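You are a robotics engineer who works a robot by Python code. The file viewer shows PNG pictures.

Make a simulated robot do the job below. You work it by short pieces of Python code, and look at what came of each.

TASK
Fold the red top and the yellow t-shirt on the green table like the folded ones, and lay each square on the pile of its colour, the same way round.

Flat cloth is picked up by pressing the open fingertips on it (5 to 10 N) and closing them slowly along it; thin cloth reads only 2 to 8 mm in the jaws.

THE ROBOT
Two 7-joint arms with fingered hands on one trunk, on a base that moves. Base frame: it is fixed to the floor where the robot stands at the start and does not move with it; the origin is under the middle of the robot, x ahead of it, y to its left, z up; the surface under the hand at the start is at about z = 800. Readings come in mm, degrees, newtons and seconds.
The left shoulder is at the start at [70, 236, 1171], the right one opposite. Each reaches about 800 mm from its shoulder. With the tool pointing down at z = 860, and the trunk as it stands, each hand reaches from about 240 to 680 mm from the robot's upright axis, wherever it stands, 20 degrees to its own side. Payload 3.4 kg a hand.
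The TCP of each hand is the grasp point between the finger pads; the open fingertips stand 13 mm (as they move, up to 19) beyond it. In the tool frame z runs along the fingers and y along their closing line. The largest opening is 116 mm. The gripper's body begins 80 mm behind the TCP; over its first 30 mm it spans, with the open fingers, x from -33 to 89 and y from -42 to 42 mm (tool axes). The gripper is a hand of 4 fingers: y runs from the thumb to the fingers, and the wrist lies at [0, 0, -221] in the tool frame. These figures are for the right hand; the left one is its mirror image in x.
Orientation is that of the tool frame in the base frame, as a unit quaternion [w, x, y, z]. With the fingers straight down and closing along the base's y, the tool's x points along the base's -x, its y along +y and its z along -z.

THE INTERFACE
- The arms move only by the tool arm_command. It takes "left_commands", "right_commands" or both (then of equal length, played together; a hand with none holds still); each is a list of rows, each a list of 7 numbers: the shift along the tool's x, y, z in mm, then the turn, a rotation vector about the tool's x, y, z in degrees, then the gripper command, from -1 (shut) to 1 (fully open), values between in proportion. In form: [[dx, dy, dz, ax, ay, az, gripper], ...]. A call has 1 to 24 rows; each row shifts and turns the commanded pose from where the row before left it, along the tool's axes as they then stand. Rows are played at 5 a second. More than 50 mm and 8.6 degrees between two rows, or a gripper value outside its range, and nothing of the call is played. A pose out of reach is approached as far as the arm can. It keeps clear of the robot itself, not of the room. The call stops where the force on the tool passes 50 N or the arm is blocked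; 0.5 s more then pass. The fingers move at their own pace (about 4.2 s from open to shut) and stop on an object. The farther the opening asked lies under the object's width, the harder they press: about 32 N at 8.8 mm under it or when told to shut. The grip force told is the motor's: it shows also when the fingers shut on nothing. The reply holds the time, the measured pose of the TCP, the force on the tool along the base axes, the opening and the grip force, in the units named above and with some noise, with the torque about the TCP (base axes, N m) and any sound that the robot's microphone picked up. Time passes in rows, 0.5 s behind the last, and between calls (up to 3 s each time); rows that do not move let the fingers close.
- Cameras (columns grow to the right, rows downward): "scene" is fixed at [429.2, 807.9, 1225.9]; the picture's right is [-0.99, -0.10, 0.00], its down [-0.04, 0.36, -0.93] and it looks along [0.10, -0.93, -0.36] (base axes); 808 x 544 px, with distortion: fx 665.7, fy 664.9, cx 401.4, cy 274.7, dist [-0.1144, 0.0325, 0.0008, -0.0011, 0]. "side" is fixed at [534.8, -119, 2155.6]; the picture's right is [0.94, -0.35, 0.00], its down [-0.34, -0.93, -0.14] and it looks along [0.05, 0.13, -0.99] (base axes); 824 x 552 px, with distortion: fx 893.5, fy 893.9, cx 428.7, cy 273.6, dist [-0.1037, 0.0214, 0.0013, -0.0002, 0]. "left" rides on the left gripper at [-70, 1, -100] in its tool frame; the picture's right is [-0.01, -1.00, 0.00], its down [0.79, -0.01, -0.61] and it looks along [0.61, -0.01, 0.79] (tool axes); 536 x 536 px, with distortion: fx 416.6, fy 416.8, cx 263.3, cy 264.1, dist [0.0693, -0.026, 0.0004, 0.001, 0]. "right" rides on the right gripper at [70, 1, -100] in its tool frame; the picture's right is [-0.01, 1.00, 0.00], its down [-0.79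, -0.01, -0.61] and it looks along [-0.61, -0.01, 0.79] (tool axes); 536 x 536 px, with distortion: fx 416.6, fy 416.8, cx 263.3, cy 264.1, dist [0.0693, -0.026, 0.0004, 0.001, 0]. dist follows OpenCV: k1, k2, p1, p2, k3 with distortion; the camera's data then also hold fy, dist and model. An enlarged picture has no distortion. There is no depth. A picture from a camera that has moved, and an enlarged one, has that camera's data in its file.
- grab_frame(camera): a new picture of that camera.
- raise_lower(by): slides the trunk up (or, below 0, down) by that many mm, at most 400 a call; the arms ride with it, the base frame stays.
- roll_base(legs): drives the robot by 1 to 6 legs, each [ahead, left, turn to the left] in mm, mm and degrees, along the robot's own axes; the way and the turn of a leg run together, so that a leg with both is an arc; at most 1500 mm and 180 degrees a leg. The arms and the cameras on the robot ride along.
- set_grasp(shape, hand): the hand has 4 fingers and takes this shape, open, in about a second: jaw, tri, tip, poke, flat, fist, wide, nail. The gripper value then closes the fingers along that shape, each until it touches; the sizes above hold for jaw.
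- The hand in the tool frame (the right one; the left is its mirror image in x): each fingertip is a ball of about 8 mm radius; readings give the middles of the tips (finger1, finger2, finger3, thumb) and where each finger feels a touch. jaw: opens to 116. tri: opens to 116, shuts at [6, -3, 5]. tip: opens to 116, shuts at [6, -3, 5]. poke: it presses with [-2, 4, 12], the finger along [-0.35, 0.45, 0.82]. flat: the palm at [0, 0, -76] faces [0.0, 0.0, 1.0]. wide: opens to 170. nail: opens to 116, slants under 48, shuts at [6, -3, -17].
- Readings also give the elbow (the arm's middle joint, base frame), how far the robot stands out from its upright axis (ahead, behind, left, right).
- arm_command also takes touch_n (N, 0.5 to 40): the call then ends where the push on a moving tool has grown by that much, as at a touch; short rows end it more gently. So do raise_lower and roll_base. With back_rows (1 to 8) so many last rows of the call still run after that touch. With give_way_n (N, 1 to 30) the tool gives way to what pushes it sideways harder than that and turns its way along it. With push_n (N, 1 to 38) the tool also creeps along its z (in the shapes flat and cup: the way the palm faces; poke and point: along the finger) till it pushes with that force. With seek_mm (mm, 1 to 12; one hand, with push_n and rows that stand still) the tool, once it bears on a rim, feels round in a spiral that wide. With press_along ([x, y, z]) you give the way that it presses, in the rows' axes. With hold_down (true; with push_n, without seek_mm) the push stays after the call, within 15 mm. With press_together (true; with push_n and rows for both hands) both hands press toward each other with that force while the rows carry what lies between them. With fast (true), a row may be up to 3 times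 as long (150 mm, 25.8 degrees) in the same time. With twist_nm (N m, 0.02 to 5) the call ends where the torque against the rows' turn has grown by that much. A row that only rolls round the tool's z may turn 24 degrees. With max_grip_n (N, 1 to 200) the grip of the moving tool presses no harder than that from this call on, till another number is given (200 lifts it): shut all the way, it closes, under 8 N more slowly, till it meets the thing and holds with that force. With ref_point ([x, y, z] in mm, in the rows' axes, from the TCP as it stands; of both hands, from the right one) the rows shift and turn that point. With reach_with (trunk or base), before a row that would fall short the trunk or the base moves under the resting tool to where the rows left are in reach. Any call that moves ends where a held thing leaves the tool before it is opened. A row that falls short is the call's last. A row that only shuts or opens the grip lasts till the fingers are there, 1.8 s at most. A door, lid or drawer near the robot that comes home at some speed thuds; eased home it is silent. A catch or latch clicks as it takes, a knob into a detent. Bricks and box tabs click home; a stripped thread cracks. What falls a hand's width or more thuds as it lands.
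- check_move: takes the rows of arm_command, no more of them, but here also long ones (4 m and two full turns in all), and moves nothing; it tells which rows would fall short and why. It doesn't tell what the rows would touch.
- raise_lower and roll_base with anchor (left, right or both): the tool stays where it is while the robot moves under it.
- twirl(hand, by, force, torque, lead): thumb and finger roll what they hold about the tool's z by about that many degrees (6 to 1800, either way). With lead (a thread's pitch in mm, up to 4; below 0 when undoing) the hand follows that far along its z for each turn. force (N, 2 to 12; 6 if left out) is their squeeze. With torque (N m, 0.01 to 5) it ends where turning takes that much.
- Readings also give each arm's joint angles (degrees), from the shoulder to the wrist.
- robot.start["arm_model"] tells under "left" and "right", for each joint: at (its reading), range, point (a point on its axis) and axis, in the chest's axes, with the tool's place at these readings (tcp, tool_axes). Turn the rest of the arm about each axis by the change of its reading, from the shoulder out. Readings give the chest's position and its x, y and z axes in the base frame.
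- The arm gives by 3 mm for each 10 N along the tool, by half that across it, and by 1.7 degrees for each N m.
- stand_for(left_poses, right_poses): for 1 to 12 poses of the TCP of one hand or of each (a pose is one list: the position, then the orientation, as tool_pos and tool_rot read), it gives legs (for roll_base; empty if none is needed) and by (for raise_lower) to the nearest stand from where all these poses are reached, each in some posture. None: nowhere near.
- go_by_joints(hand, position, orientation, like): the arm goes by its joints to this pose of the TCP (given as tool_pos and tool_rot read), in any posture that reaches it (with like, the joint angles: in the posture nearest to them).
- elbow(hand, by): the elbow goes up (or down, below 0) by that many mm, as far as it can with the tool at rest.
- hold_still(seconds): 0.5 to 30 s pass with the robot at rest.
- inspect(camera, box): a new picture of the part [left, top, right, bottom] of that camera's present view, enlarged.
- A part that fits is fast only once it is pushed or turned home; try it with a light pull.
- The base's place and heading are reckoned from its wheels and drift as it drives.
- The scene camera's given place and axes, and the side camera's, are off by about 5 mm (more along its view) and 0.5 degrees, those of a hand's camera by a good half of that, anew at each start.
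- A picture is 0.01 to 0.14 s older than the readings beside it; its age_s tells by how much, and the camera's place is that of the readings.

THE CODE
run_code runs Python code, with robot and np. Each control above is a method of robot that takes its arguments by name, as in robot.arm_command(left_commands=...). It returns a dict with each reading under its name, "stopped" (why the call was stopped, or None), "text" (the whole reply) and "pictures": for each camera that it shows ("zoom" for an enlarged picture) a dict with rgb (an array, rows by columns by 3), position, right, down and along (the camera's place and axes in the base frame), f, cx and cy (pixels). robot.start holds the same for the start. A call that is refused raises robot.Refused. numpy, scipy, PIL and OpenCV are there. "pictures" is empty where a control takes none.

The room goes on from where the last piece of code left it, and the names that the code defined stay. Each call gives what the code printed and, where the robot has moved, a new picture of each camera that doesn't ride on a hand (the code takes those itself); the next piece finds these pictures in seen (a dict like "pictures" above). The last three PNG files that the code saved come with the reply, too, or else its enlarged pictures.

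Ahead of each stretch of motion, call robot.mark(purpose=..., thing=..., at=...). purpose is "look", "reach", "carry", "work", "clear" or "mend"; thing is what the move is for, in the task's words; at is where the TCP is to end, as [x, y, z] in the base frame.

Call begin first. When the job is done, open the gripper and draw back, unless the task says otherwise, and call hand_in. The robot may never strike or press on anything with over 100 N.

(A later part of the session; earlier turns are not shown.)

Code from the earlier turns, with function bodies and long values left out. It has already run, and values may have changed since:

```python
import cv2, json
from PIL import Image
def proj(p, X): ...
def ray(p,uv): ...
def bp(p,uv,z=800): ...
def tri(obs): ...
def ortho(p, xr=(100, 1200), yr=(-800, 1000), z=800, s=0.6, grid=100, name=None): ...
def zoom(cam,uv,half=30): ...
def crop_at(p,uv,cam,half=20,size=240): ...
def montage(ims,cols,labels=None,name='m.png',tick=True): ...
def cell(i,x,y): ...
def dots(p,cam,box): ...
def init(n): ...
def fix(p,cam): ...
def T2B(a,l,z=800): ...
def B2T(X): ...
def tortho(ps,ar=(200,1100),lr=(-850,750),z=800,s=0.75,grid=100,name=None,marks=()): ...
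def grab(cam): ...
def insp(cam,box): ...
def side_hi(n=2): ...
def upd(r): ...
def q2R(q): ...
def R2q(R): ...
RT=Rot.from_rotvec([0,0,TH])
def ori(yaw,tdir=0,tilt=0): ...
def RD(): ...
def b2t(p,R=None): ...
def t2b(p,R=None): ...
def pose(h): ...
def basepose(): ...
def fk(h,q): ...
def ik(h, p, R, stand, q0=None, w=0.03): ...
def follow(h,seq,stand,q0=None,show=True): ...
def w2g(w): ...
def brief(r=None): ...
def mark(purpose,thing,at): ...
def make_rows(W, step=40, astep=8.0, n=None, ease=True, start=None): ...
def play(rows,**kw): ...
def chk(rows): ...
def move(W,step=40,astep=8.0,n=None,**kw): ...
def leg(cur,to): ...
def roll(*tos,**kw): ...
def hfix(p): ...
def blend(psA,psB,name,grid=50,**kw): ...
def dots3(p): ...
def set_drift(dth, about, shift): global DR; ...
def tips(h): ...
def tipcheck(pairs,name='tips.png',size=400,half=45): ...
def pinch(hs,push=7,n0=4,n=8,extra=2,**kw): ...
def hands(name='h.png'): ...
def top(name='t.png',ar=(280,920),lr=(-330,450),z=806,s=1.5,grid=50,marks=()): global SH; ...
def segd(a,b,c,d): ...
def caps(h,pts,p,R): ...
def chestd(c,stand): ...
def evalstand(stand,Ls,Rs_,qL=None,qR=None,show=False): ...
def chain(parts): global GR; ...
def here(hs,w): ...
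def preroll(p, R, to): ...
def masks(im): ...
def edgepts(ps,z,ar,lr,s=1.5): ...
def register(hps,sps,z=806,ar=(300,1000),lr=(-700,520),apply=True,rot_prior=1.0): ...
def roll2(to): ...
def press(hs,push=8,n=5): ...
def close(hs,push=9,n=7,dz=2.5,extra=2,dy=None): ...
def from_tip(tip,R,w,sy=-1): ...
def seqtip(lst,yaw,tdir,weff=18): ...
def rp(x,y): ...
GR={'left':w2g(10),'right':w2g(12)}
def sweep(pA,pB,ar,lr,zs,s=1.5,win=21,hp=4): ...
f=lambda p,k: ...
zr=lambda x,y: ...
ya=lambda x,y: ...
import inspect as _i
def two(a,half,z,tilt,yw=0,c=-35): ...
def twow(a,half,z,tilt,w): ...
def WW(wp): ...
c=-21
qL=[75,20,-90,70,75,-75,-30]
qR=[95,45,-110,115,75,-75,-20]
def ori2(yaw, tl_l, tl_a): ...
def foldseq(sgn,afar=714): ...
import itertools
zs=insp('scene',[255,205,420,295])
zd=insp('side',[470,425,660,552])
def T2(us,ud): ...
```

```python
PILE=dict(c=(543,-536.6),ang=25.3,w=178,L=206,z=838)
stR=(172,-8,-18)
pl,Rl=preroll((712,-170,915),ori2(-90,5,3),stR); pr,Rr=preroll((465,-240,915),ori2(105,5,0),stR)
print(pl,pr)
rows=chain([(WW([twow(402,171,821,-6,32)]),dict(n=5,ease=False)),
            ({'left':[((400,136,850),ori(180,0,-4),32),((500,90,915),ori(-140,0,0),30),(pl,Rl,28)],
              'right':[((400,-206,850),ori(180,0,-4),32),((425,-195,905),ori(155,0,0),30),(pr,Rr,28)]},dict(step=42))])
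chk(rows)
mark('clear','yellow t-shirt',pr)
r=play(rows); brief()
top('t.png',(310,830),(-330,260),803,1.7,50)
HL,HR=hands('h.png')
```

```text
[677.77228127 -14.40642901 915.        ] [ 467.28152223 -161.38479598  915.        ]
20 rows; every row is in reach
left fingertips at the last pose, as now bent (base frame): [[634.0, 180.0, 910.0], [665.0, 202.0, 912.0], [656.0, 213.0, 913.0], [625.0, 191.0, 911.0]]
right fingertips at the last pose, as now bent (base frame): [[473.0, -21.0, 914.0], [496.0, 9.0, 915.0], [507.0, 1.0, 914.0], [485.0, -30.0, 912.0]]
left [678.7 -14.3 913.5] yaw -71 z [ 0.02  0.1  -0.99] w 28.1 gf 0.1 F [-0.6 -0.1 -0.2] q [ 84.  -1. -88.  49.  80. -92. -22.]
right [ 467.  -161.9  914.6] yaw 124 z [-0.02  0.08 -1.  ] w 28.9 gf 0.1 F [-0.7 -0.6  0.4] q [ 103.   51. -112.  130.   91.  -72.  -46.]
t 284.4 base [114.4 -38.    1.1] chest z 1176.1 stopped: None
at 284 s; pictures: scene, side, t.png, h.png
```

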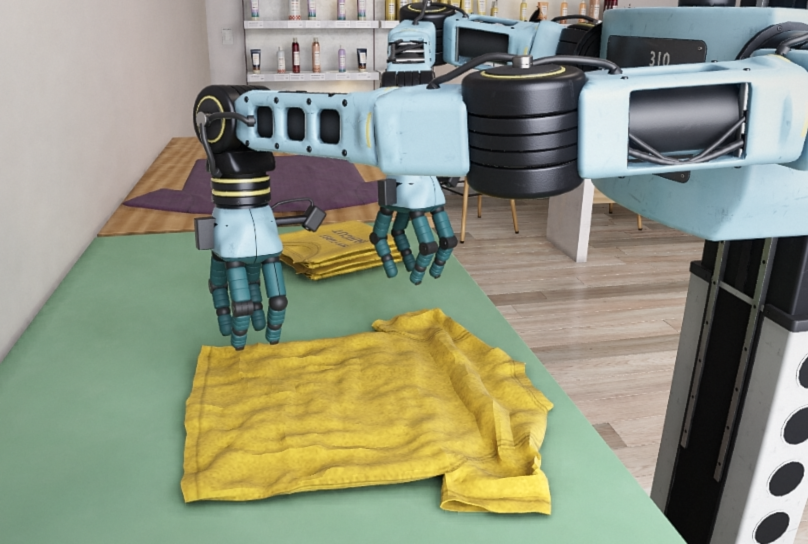

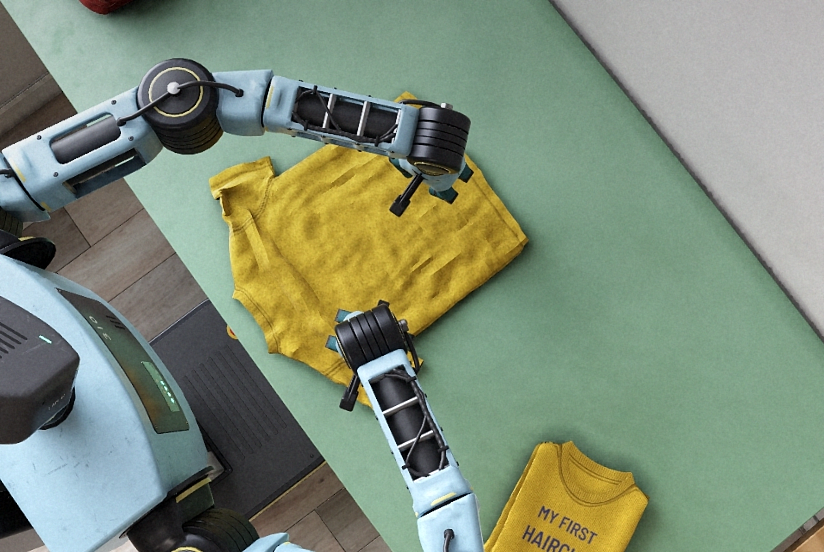

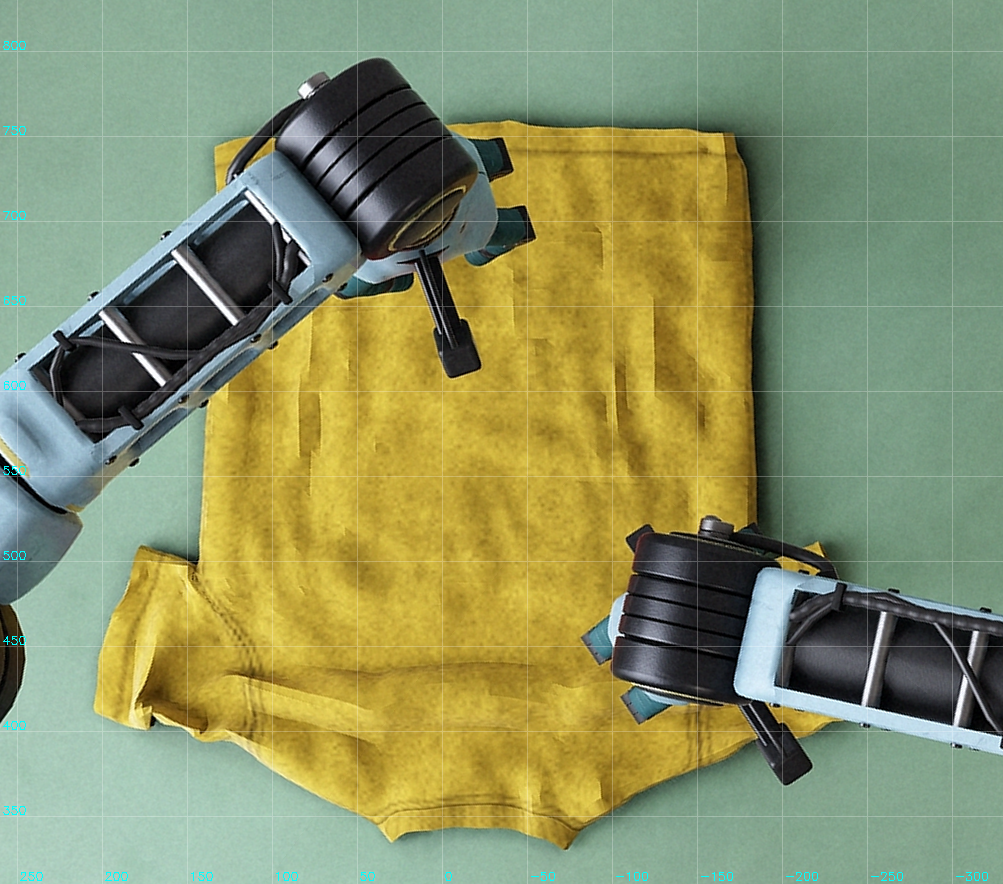

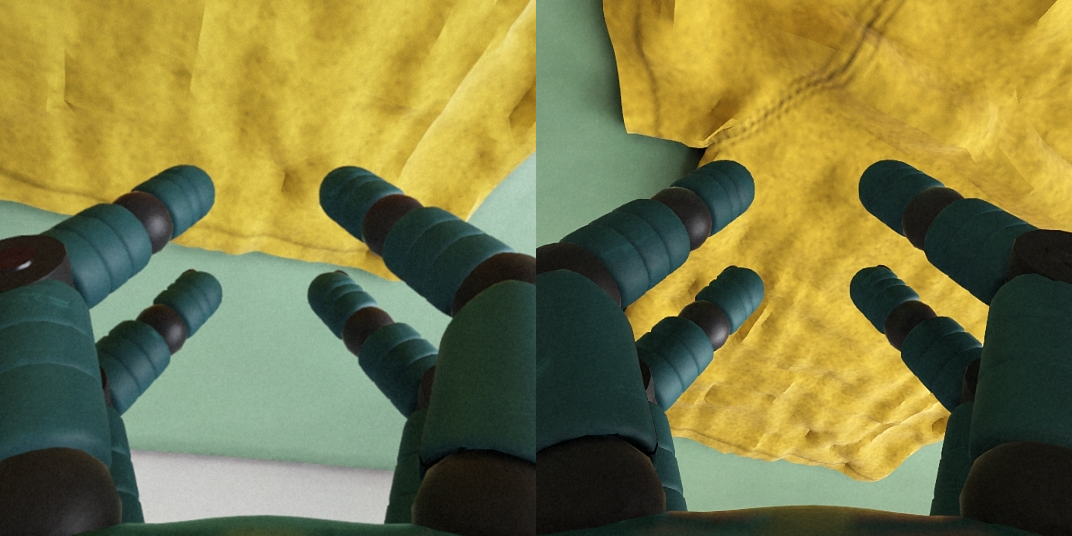

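```python
mark('reach','yellow t-shirt',(465,-240,915))
r=roll2(stR); brief()
top('t.png',(310,830),(-330,260),803,1.7,50)
tipcheck([('left','side'),('right','side'),('left','scene'),('right','scene')])
HL,HR=hands('h0.png')
ims=[tortho(HL,(640,790),(-260,-100),803,4,20),tortho(HR,(380,530),(-320,-160),803,4,20)]
montage(ims,2,['L','R'],'o.png',tick=False)
```

```text
left [ 709.9 -175.1  913.1] yaw -90 z [ 0.05  0.09 -0.99] w 28.1 gf 0.0 F [-0.6 -1.  -0.4] q [ 84.  -1. -88.  49.  80. -92. -22.]
right [ 460.8 -243.8  914.2] yaw 105 z [ 0.01  0.09 -1.  ] w 28.9 gf 0.0 F [-0.2 -0.1  0.6] q [ 103.   51. -112.  130.   91.  -72.  -46.]
t 286.3 base [170.7  -6.4 -18.6] chest z 1176.1 stopped: None
at 286 s; pictures: scene, side, tips.png, h0.png, o.png
```

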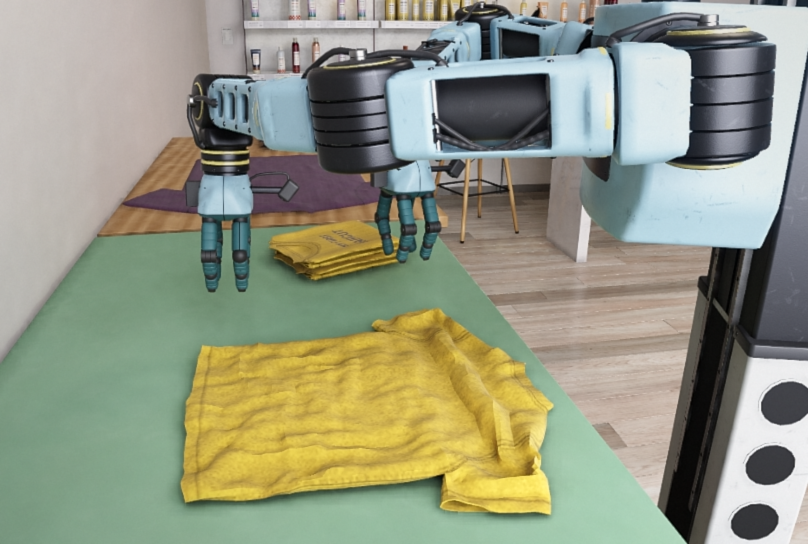

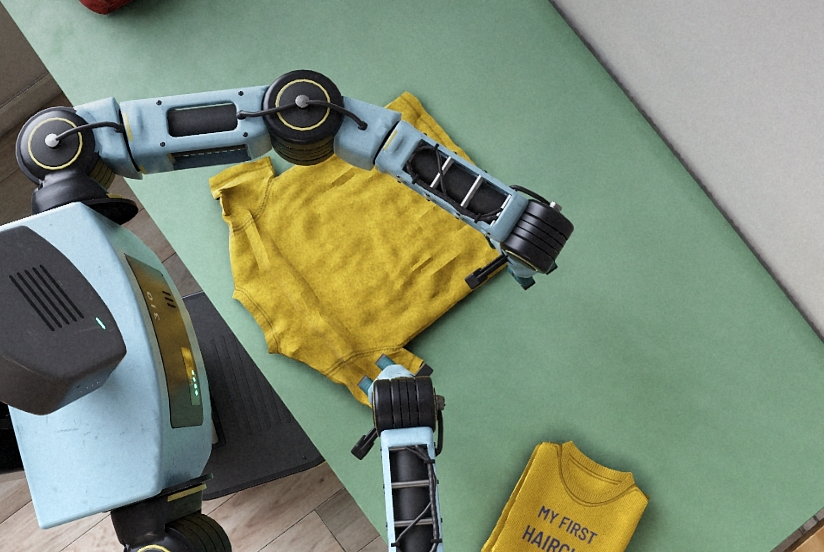

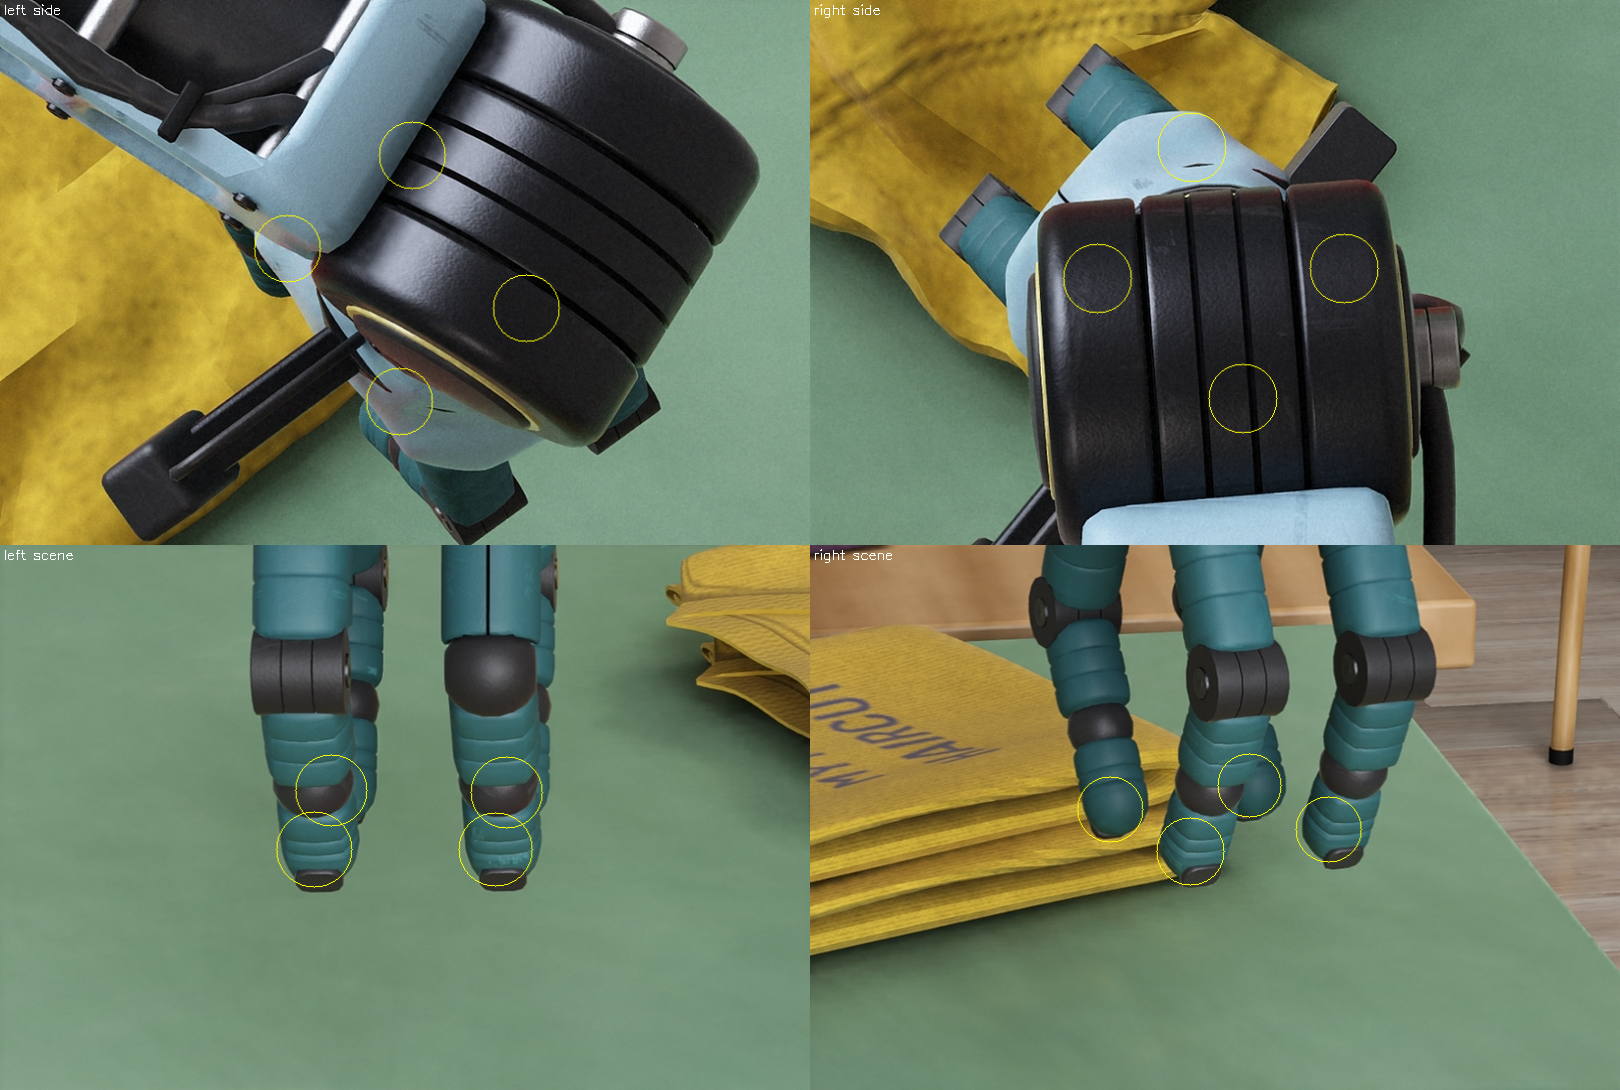

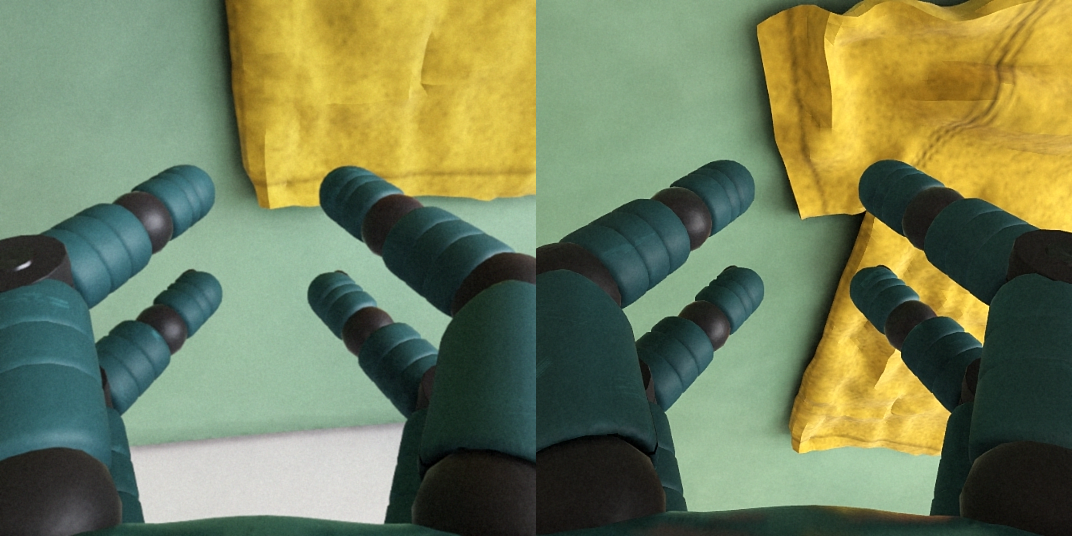

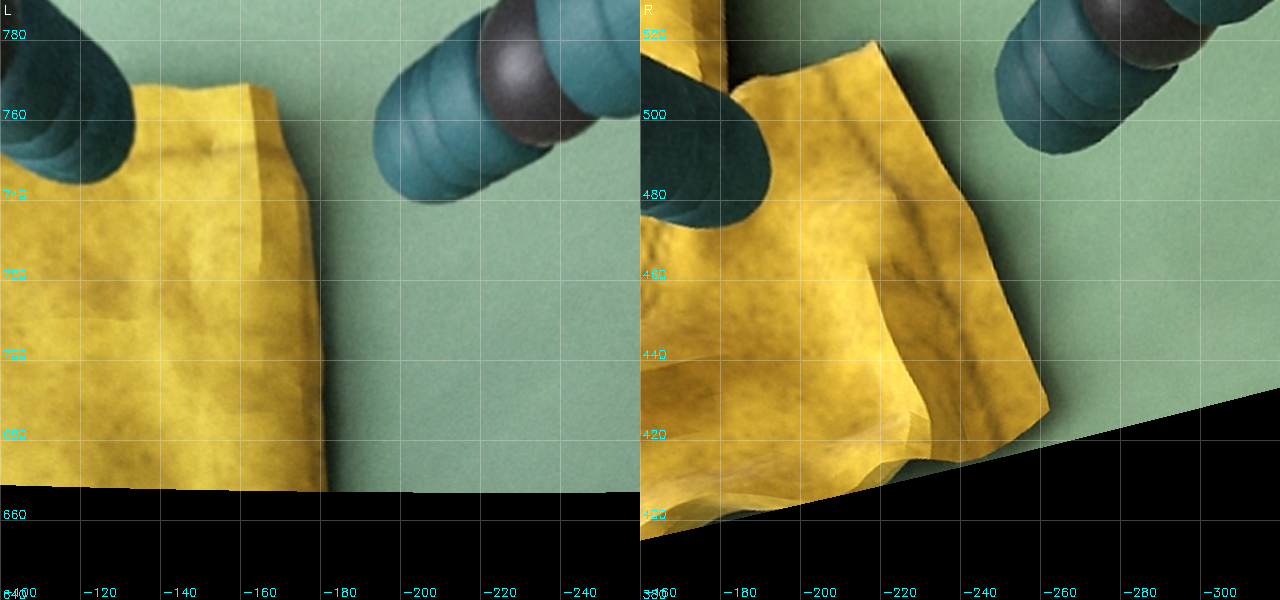

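```python
RL=ori2(-88,6,1.5); RR=ori(113,113,6)
pL=from_tip((714,-188,815),RL,24,+1); pR=from_tip((469,-252,815),RR,26,-1); print(pL,pR)
W={'left':[(pL+[0,-2,28],RL,24),(pL,RL,24)],'right':[(pR+[0,-2,28],RR,26),(pR,RR,26)]}
rows,seq=make_rows(W,step=26); print(evalstand((*basepose(),1176),seq['left'],seq['right']))
mark('reach','yellow t-shirt',pR)
r=play(rows); brief()
for h in ('left','right'): print(h,np.round(tips(h)).tolist())
HL,HR=hands('h.png')
```

```text
[ 713.14423111 -168.64329927  822.04171828] [ 461.04380871 -233.25638793  822.16770721]
(np.float64(0.0), 108, 103, 34, 128)
left [ 712.9 -168.2  822.1] yaw -88 z [ 0.03  0.11 -0.99] w 24.0 gf 0.1 F [ 0.  -0.5  0.1] q [ 75.  -6. -90.  36.  76. -84. -26.]
right [ 461.  -232.9  822.1] yaw 113 z [-0.04  0.1  -0.99] w 25.1 gf 0.1 F [-0.1  0.7  1.2] q [  92.   43. -118.  121.   82.  -63.  -53.]
t 288.0 base [170.9  -6.3 -18.6] chest z 1175.5 stopped: None
left [[695.0, -187.0, 815.0], [733.0, -187.0, 816.0], [731.0, -147.0, 820.0], [694.0, -149.0, 820.0]]
right [[435.0, -220.0, 821.0], [470.0, -206.0, 820.0], [486.0, -245.0, 815.0], [451.0, -259.0, 815.0]]
at 288 s; pictures: scene, side, h.png
```

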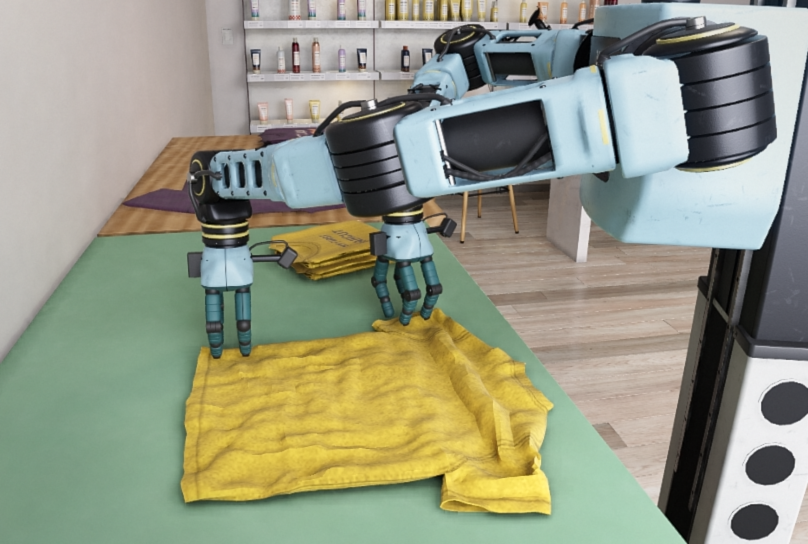

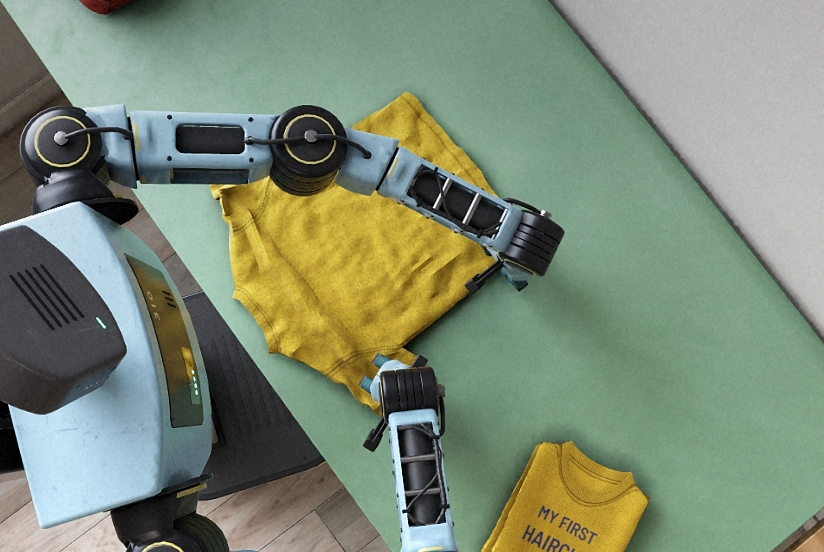

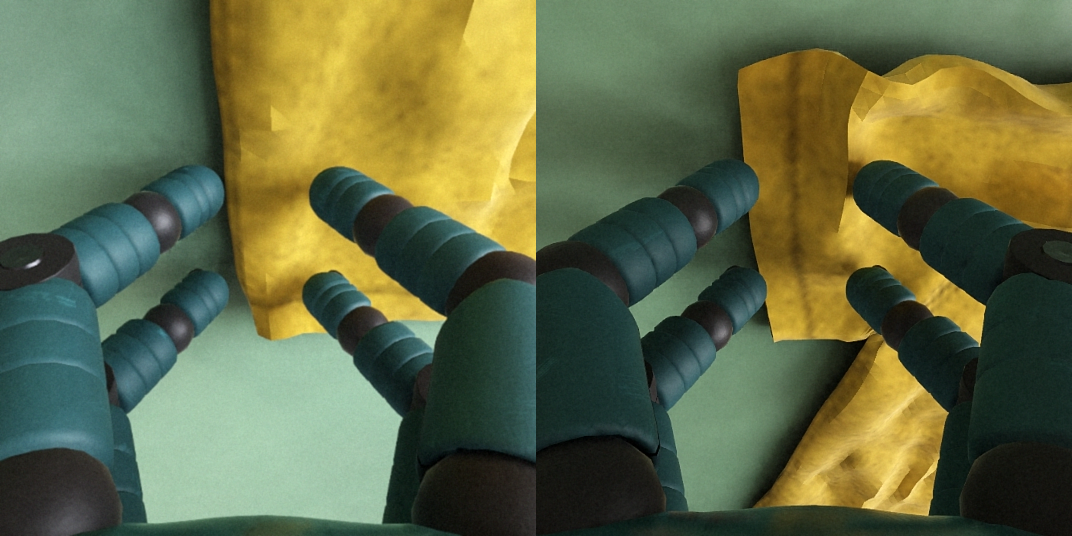

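```python
r=play({'left':[[0,0,1,0,0,0,GR['left']]]*5,'right':[[0,-1.5,0.5,0,0,0,GR['right']]]*2+[[0,0,1.3,0,0,0,GR['right']]]*3},push_n=8)
for h in ('left','right'): print(h,np.round(tips(h)).tolist())
r=close(['left','right'],push=8,n=6,dz=3,dy={'left':-4,'right':5}); brief()
HL,HR=hands('h.png')
```

```text
left [[695.0, -186.0, 809.0], [733.0, -187.0, 809.0], [731.0, -147.0, 813.0], [694.0, -149.0, 814.0]]
right [[435.0, -223.0, 813.0], [470.0, -208.0, 813.0], [486.0, -248.0, 809.0], [452.0, -261.0, 809.0]]
left tips [[694.0, -171.0, 810.0], [732.0, -171.0, 810.0], [731.0, -154.0, 810.0], [694.0, -155.0, 811.0]] [[-19.1, 7.4, 1.3], [19.0, 8.1, 1.8], [18.6, -8.0, 3.6], [-18.7, -8.9, 2.2]]
right tips [[439.0, -231.0, 811.0], [474.0, -216.0, 810.0], [480.0, -229.0, 809.0], [447.0, -245.0, 809.0]] [[18.9, 7.5, 1.6], [-19.0, 7.9, 3.0], [-19.1, -7.3, 2.4], [17.7, -8.5, 1.4]]
left [ 712.8 -163.4  812.3] yaw -88 z [ 0.03  0.11 -0.99] w 10.3 gf 32.0 F [ 0.3 -2.5  8.2] q [ 74.  -6. -90.  36.  75. -83. -26.]
right [ 459.7 -230.4  811.8] yaw 113 z [-0.04  0.1  -0.99] w 9.8 gf 31.9 F [ 0.6 -2.1  7.6] q [  91.   42. -119.  120.   80.  -62.  -53.]
t 292.8 base [170.9  -6.3 -18.6] chest z 1175.5 stopped: None
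at 293 s; pictures: scene, side, h.png
```

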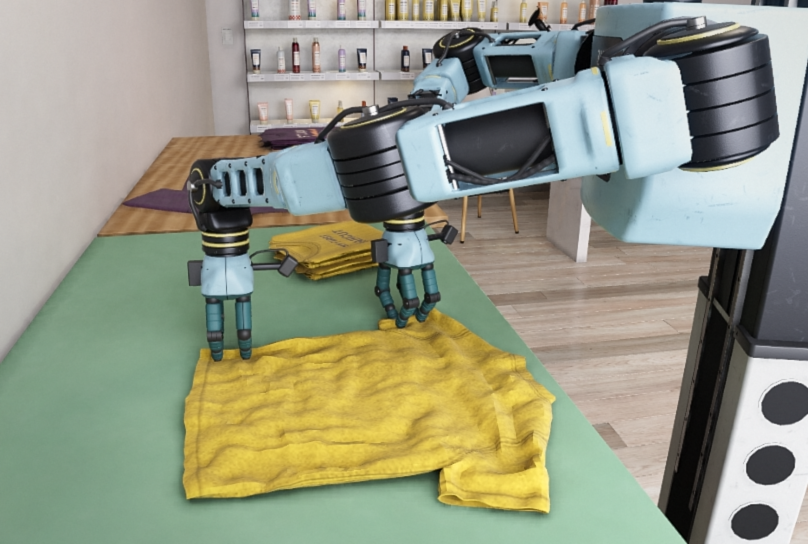

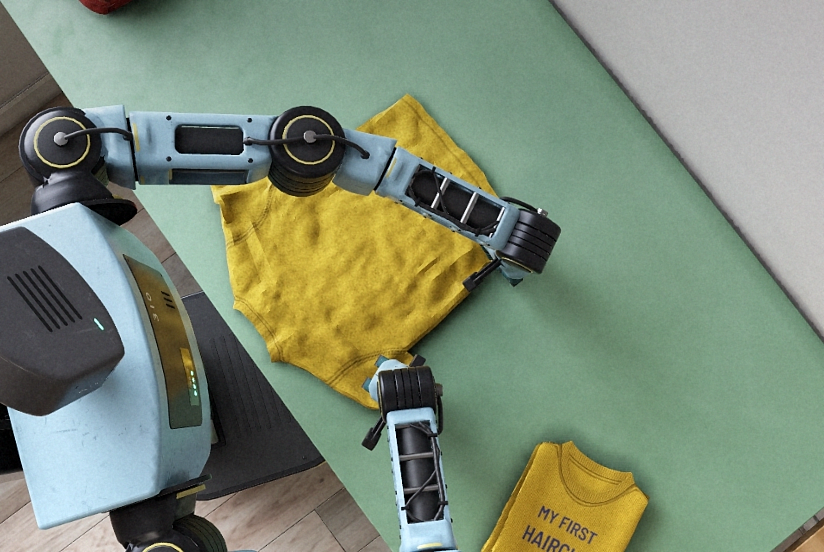

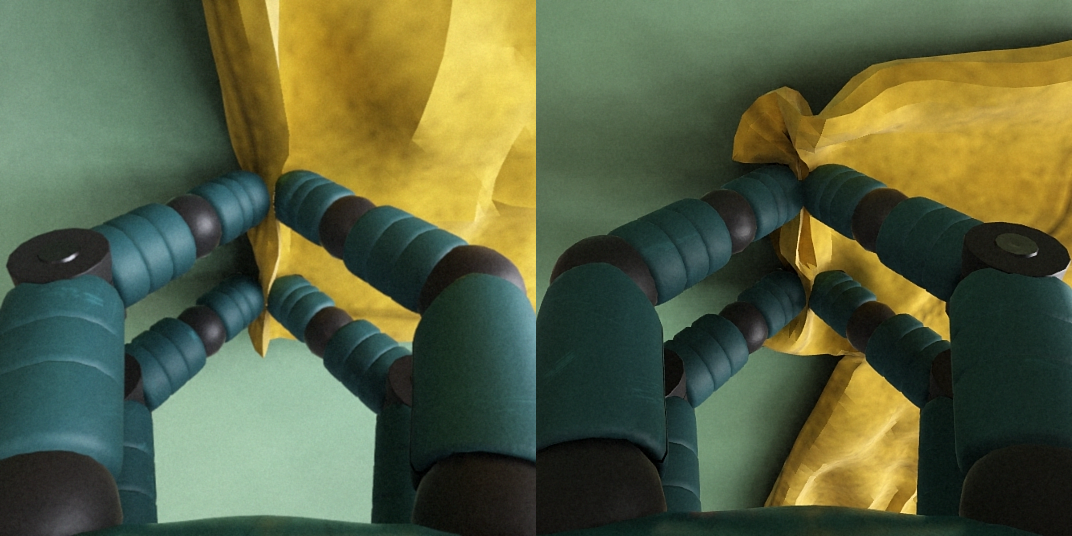

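```python
top('t.png',(310,830),(-330,260),803,1.7,50)
sc=fix(grab('scene'),'scene'); zs=insp('scene',[160,290,580,530])
tortho(zs,(310,830),(-330,260),806,1.7,50,'o.png')
```

```text
at 293 s; pictures: t.png, o.png
```

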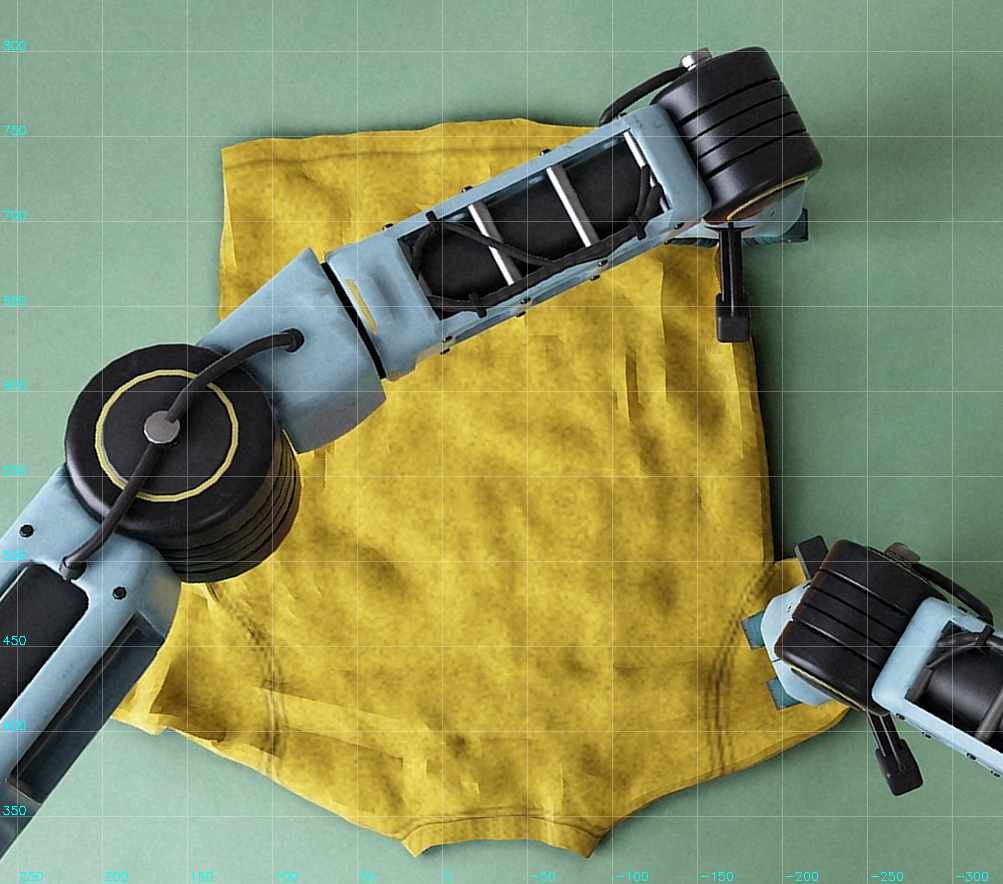

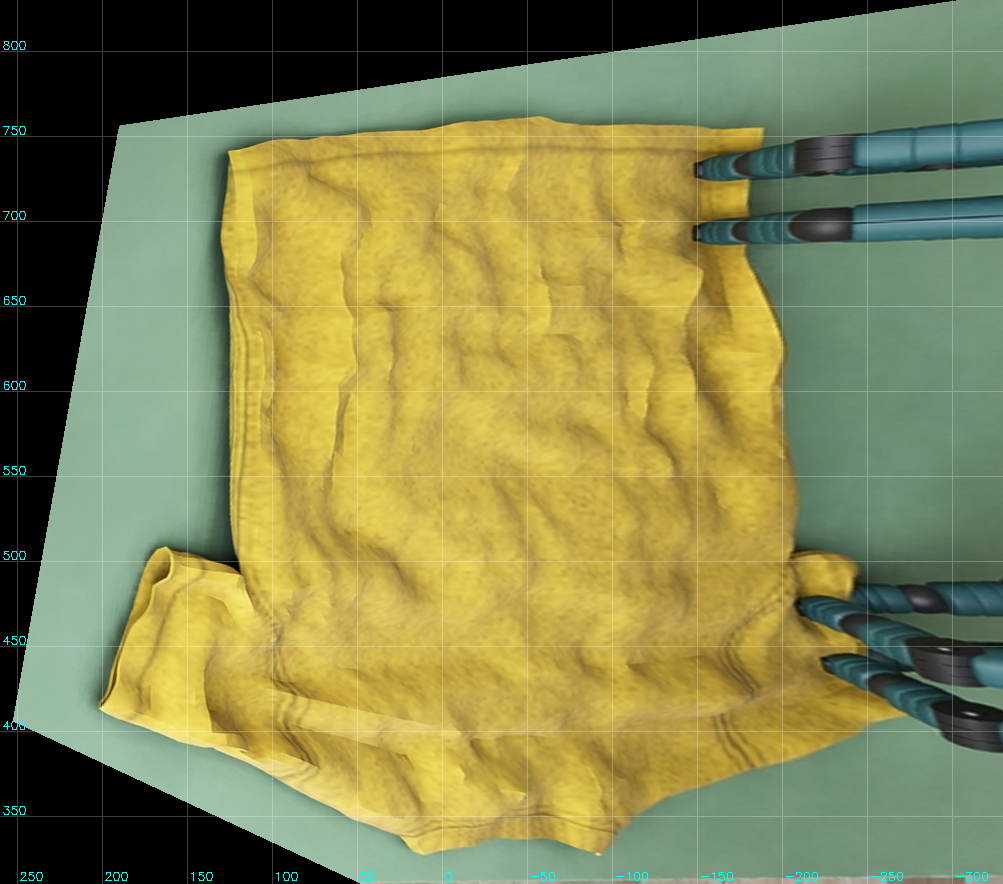

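```python
def foldW(sgn,endL,endR,yawL,yawR,hL,hR,tl_a=(1.5,7)):
    # sgn=-1: right flap goes toward +l
    p0L,_=pose('left'); p0R,_=pose('right'); W={'left':[],'right':[]}
    for u in (0.12,0.28,0.5,0.72,0.88,1.0):
        th=np.pi*u; s=(1-np.cos(th))/2; tl=6-32*min(1,u*1.25)
        pl=p0L+(np.array(endL)-p0L)*s+[0,0,hL*np.sin(th)]; pr=p0R+(np.array(endR)-p0R)*s+[0,0,hR*np.sin(th)]
        yl=yawL[0]+(yawL[1]-yawL[0])*s; yr=yawR[0]+(yawR[1]-yawR[0])*s
        W['left'].append((pl,ori2(yl,-sgn*tl,tl_a[0]+(tl_a[1]-tl_a[0])*u),None))
        W['right'].append((pr,ori(yr,yr if sgn<0 else yr+180,tl),None))
    return W
W=foldW(-1,(712,-77,829),(458,-21,830),(-88,-92),(113,70),34,84)
rows,seq=make_rows(W,step=30,astep=7); print(evalstand((*basepose(),1176),seq['left'],seq['right'])); chk(rows)
```

```text
(np.float64(0.0), 54, 20, 43, 126)
10 rows; every row is in reach
left fingertips at the last pose, as now bent (base frame): [[682.0, 125.0, 824.0], [718.0, 135.0, 829.0], [715.0, 149.0, 822.0], [679.0, 139.0, 817.0]]
right fingertips at the last pose, as now bent (base frame): [[420.0, 123.0, 823.0], [458.0, 121.0, 821.0], [457.0, 108.0, 829.0], [420.0, 109.0, 829.0]]
at 293 s; pictures: scene, side
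```

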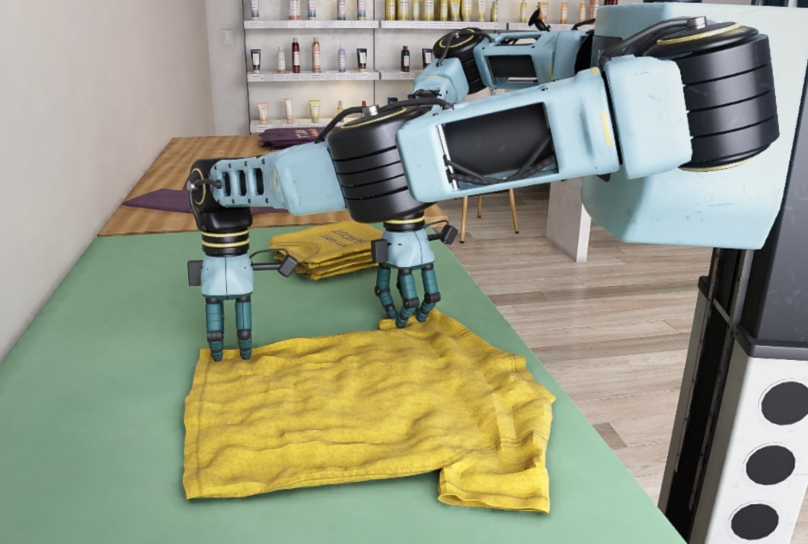

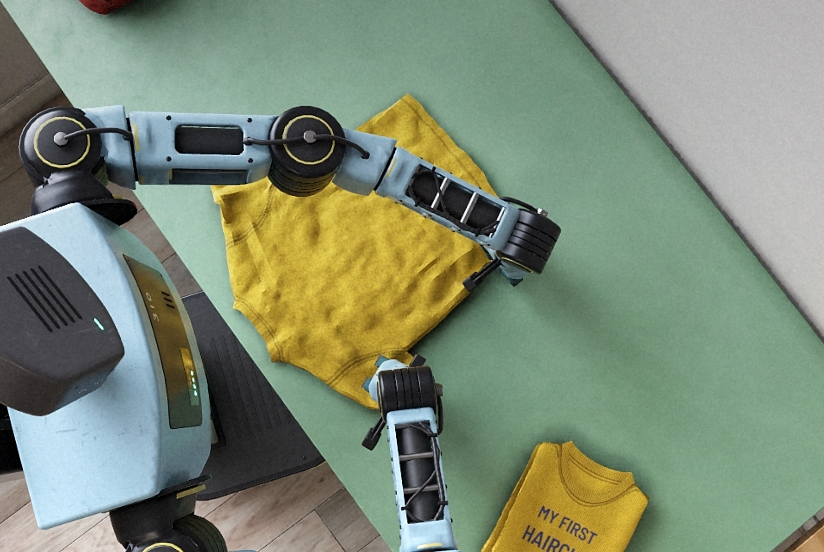

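```python
W=foldW(-1,(712,-77,829),(458,-21,830),(-88,-92),(113,70),34,84,tl_a=(1.5,3))
rows,seq=make_rows(W,step=26,astep=6); print(evalstand((*basepose(),1176),seq['left'],seq['right']))
mark('work','yellow t-shirt',(458,-21,830))
r=play(rows); brief()
top('t.png',(310,830),(-330,260),803,1.7,50)
HL,HR=hands('h.png')
zs=insp('scene',[160,290,580,530]); Image.fromarray(zs['rgb']).save('z1.png')
```

```text
(np.float64(0.0), 60, 20, 41, 126)
left [711.7 -75.4 824.9] yaw -93 z [ 0.05 -0.44 -0.9 ] w 10.3 gf 32.0 F [-1.1  0.   0.5] q [ 62.  42. -79.  90.  79. -57. -29.]
right [458.5 -20.7 827. ] yaw 70 z [-0.15 -0.41 -0.9 ] w 9.8 gf 31.6 F [ 1.2 -0.1  0. ] q [  83.  -22. -112.   78.   93.  -95.   13.]
t 296.7 base [170.9  -6.3 -18.6] chest z 1176.2 stopped: None
at 298 s; pictures: scene, side, t.png, h.png, z1.png
```

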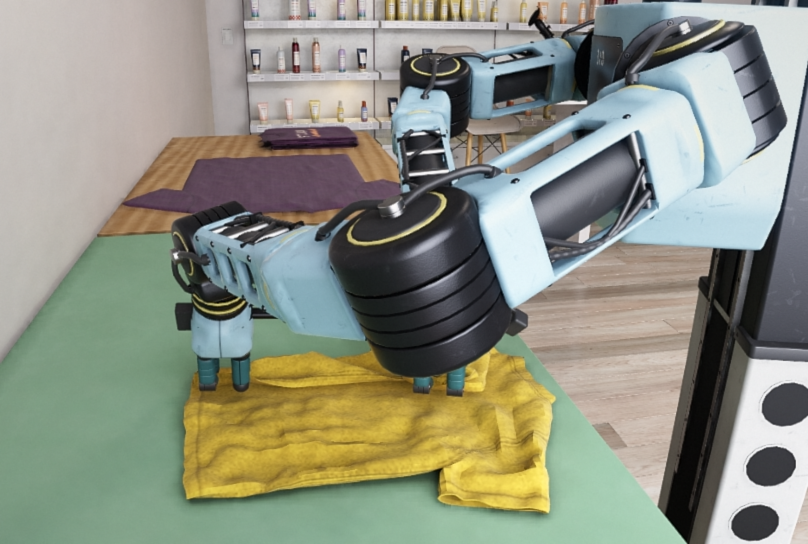

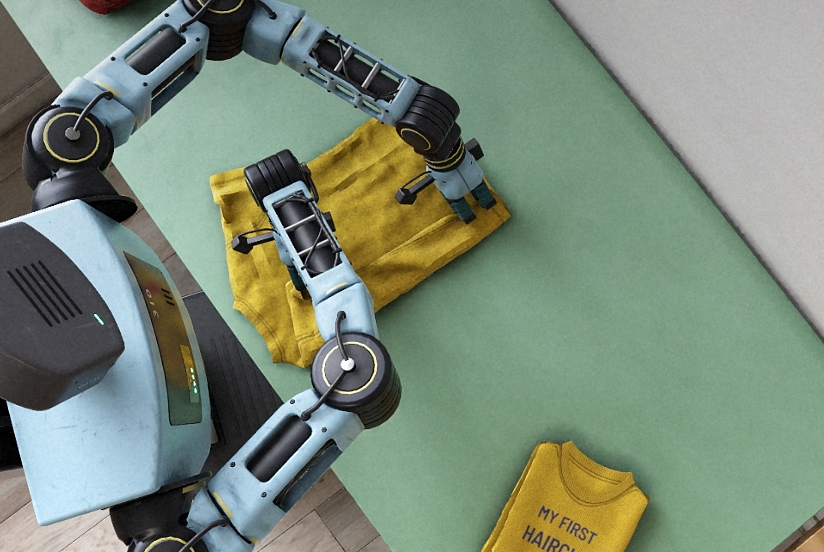

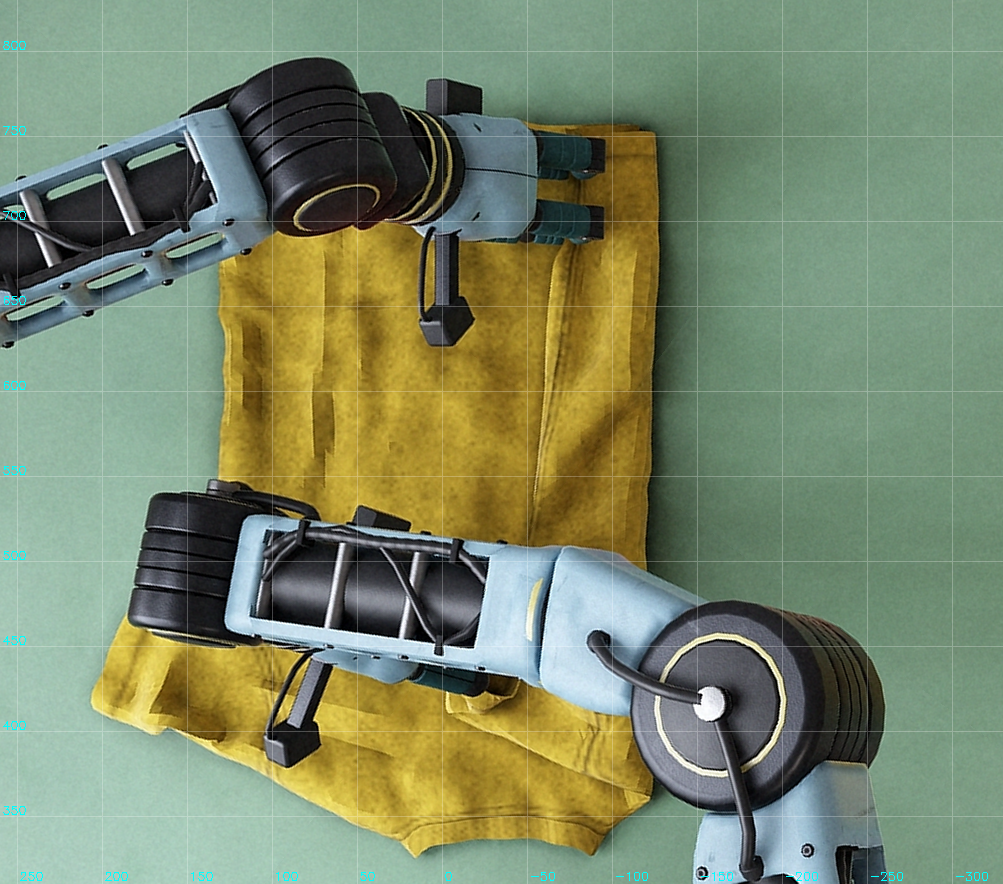

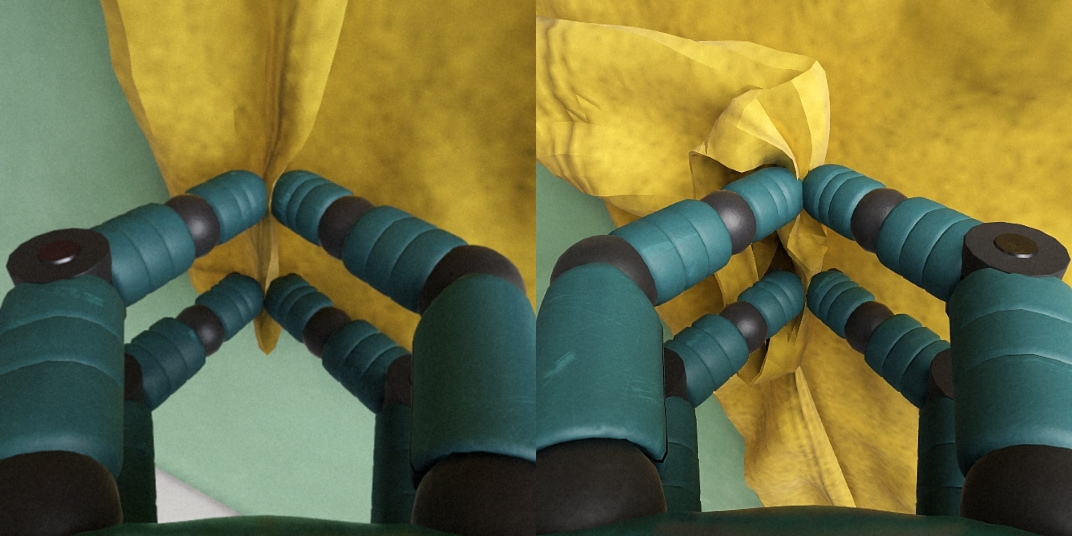

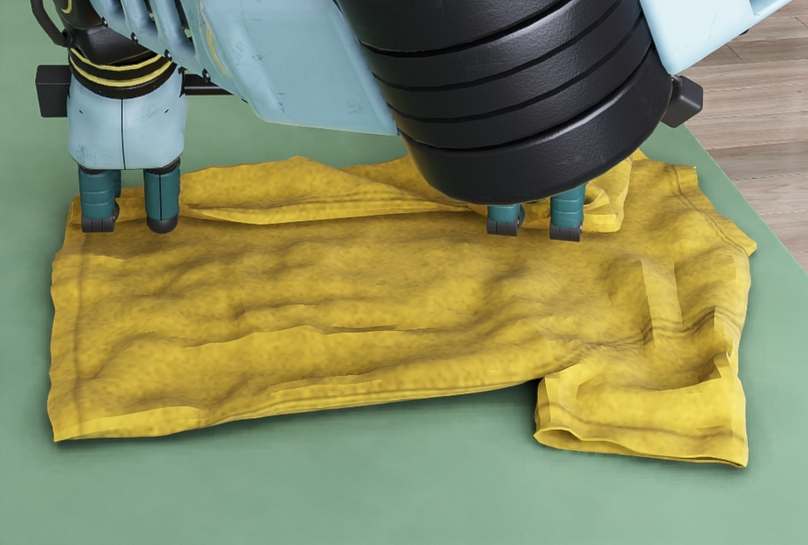

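```python
def tipw(tip,R,w,sy): return (from_tip(tip,R,max(w,2),sy),R,w)
pl,Rl=pose('left'); pr,Rr=pose('right')
tl=tips('left')[:2].mean(0); tr=tips('right')[2:].mean(0); print(tl,tr)
yR=70; dR=np.array([np.cos(np.radians(yR)),np.sin(np.radians(yR)),0])
def Lp(dl,z,w,t): return tipw((712,tl[1]+dl,z),ori2(-92,t,2),w,+1)
def Rp(d,z,w,t): return tipw(np.r_[tr[:2]+dR[:2]*d,z],ori(yR,yR,t),w,-1)
parts=[({'left':[((712,-61,827),Rl,None)],'right':[(pr,Rr,None)]},dict(n=2,ease=False)),
       ({'left':[Lp(14,826,24,-12)],'right':[Rp(0,827,24,-12)]},dict(n=5,ease=False)),
       ({'left':[Lp(20,823,26,-3),Lp(30,823,26,2)],'right':[Rp(10,824,26,-3),Rp(27,824,26,2)]},dict(step=9,ease=False)),
       ({'left':[((712,-20,860),ori2(-91,0,2),24),((712,5,895),ori2(-90,-4,2),24)],'right':[((470,25,860),ori(70,70,0),26),((462,50,895),ori(70,250,4),26)]},dict(step=28))]
rows=chain(parts); chk(rows)
```

```text
[711.56913323 -83.42159136 826.16813171] [456.18682967 -28.47115327 828.30853626]
14 rows; every row is in reach
left fingertips at the last pose, as now bent (base frame): [[659.0, 202.0, 893.0], [695.0, 212.0, 894.0], [691.0, 227.0, 893.0], [654.0, 216.0, 892.0]]
right fingertips at the last pose, as now bent (base frame): [[403.0, 192.0, 893.0], [441.0, 191.0, 892.0], [440.0, 177.0, 893.0], [403.0, 178.0, 894.0]]
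at 299 s; pictures: scene, side
```

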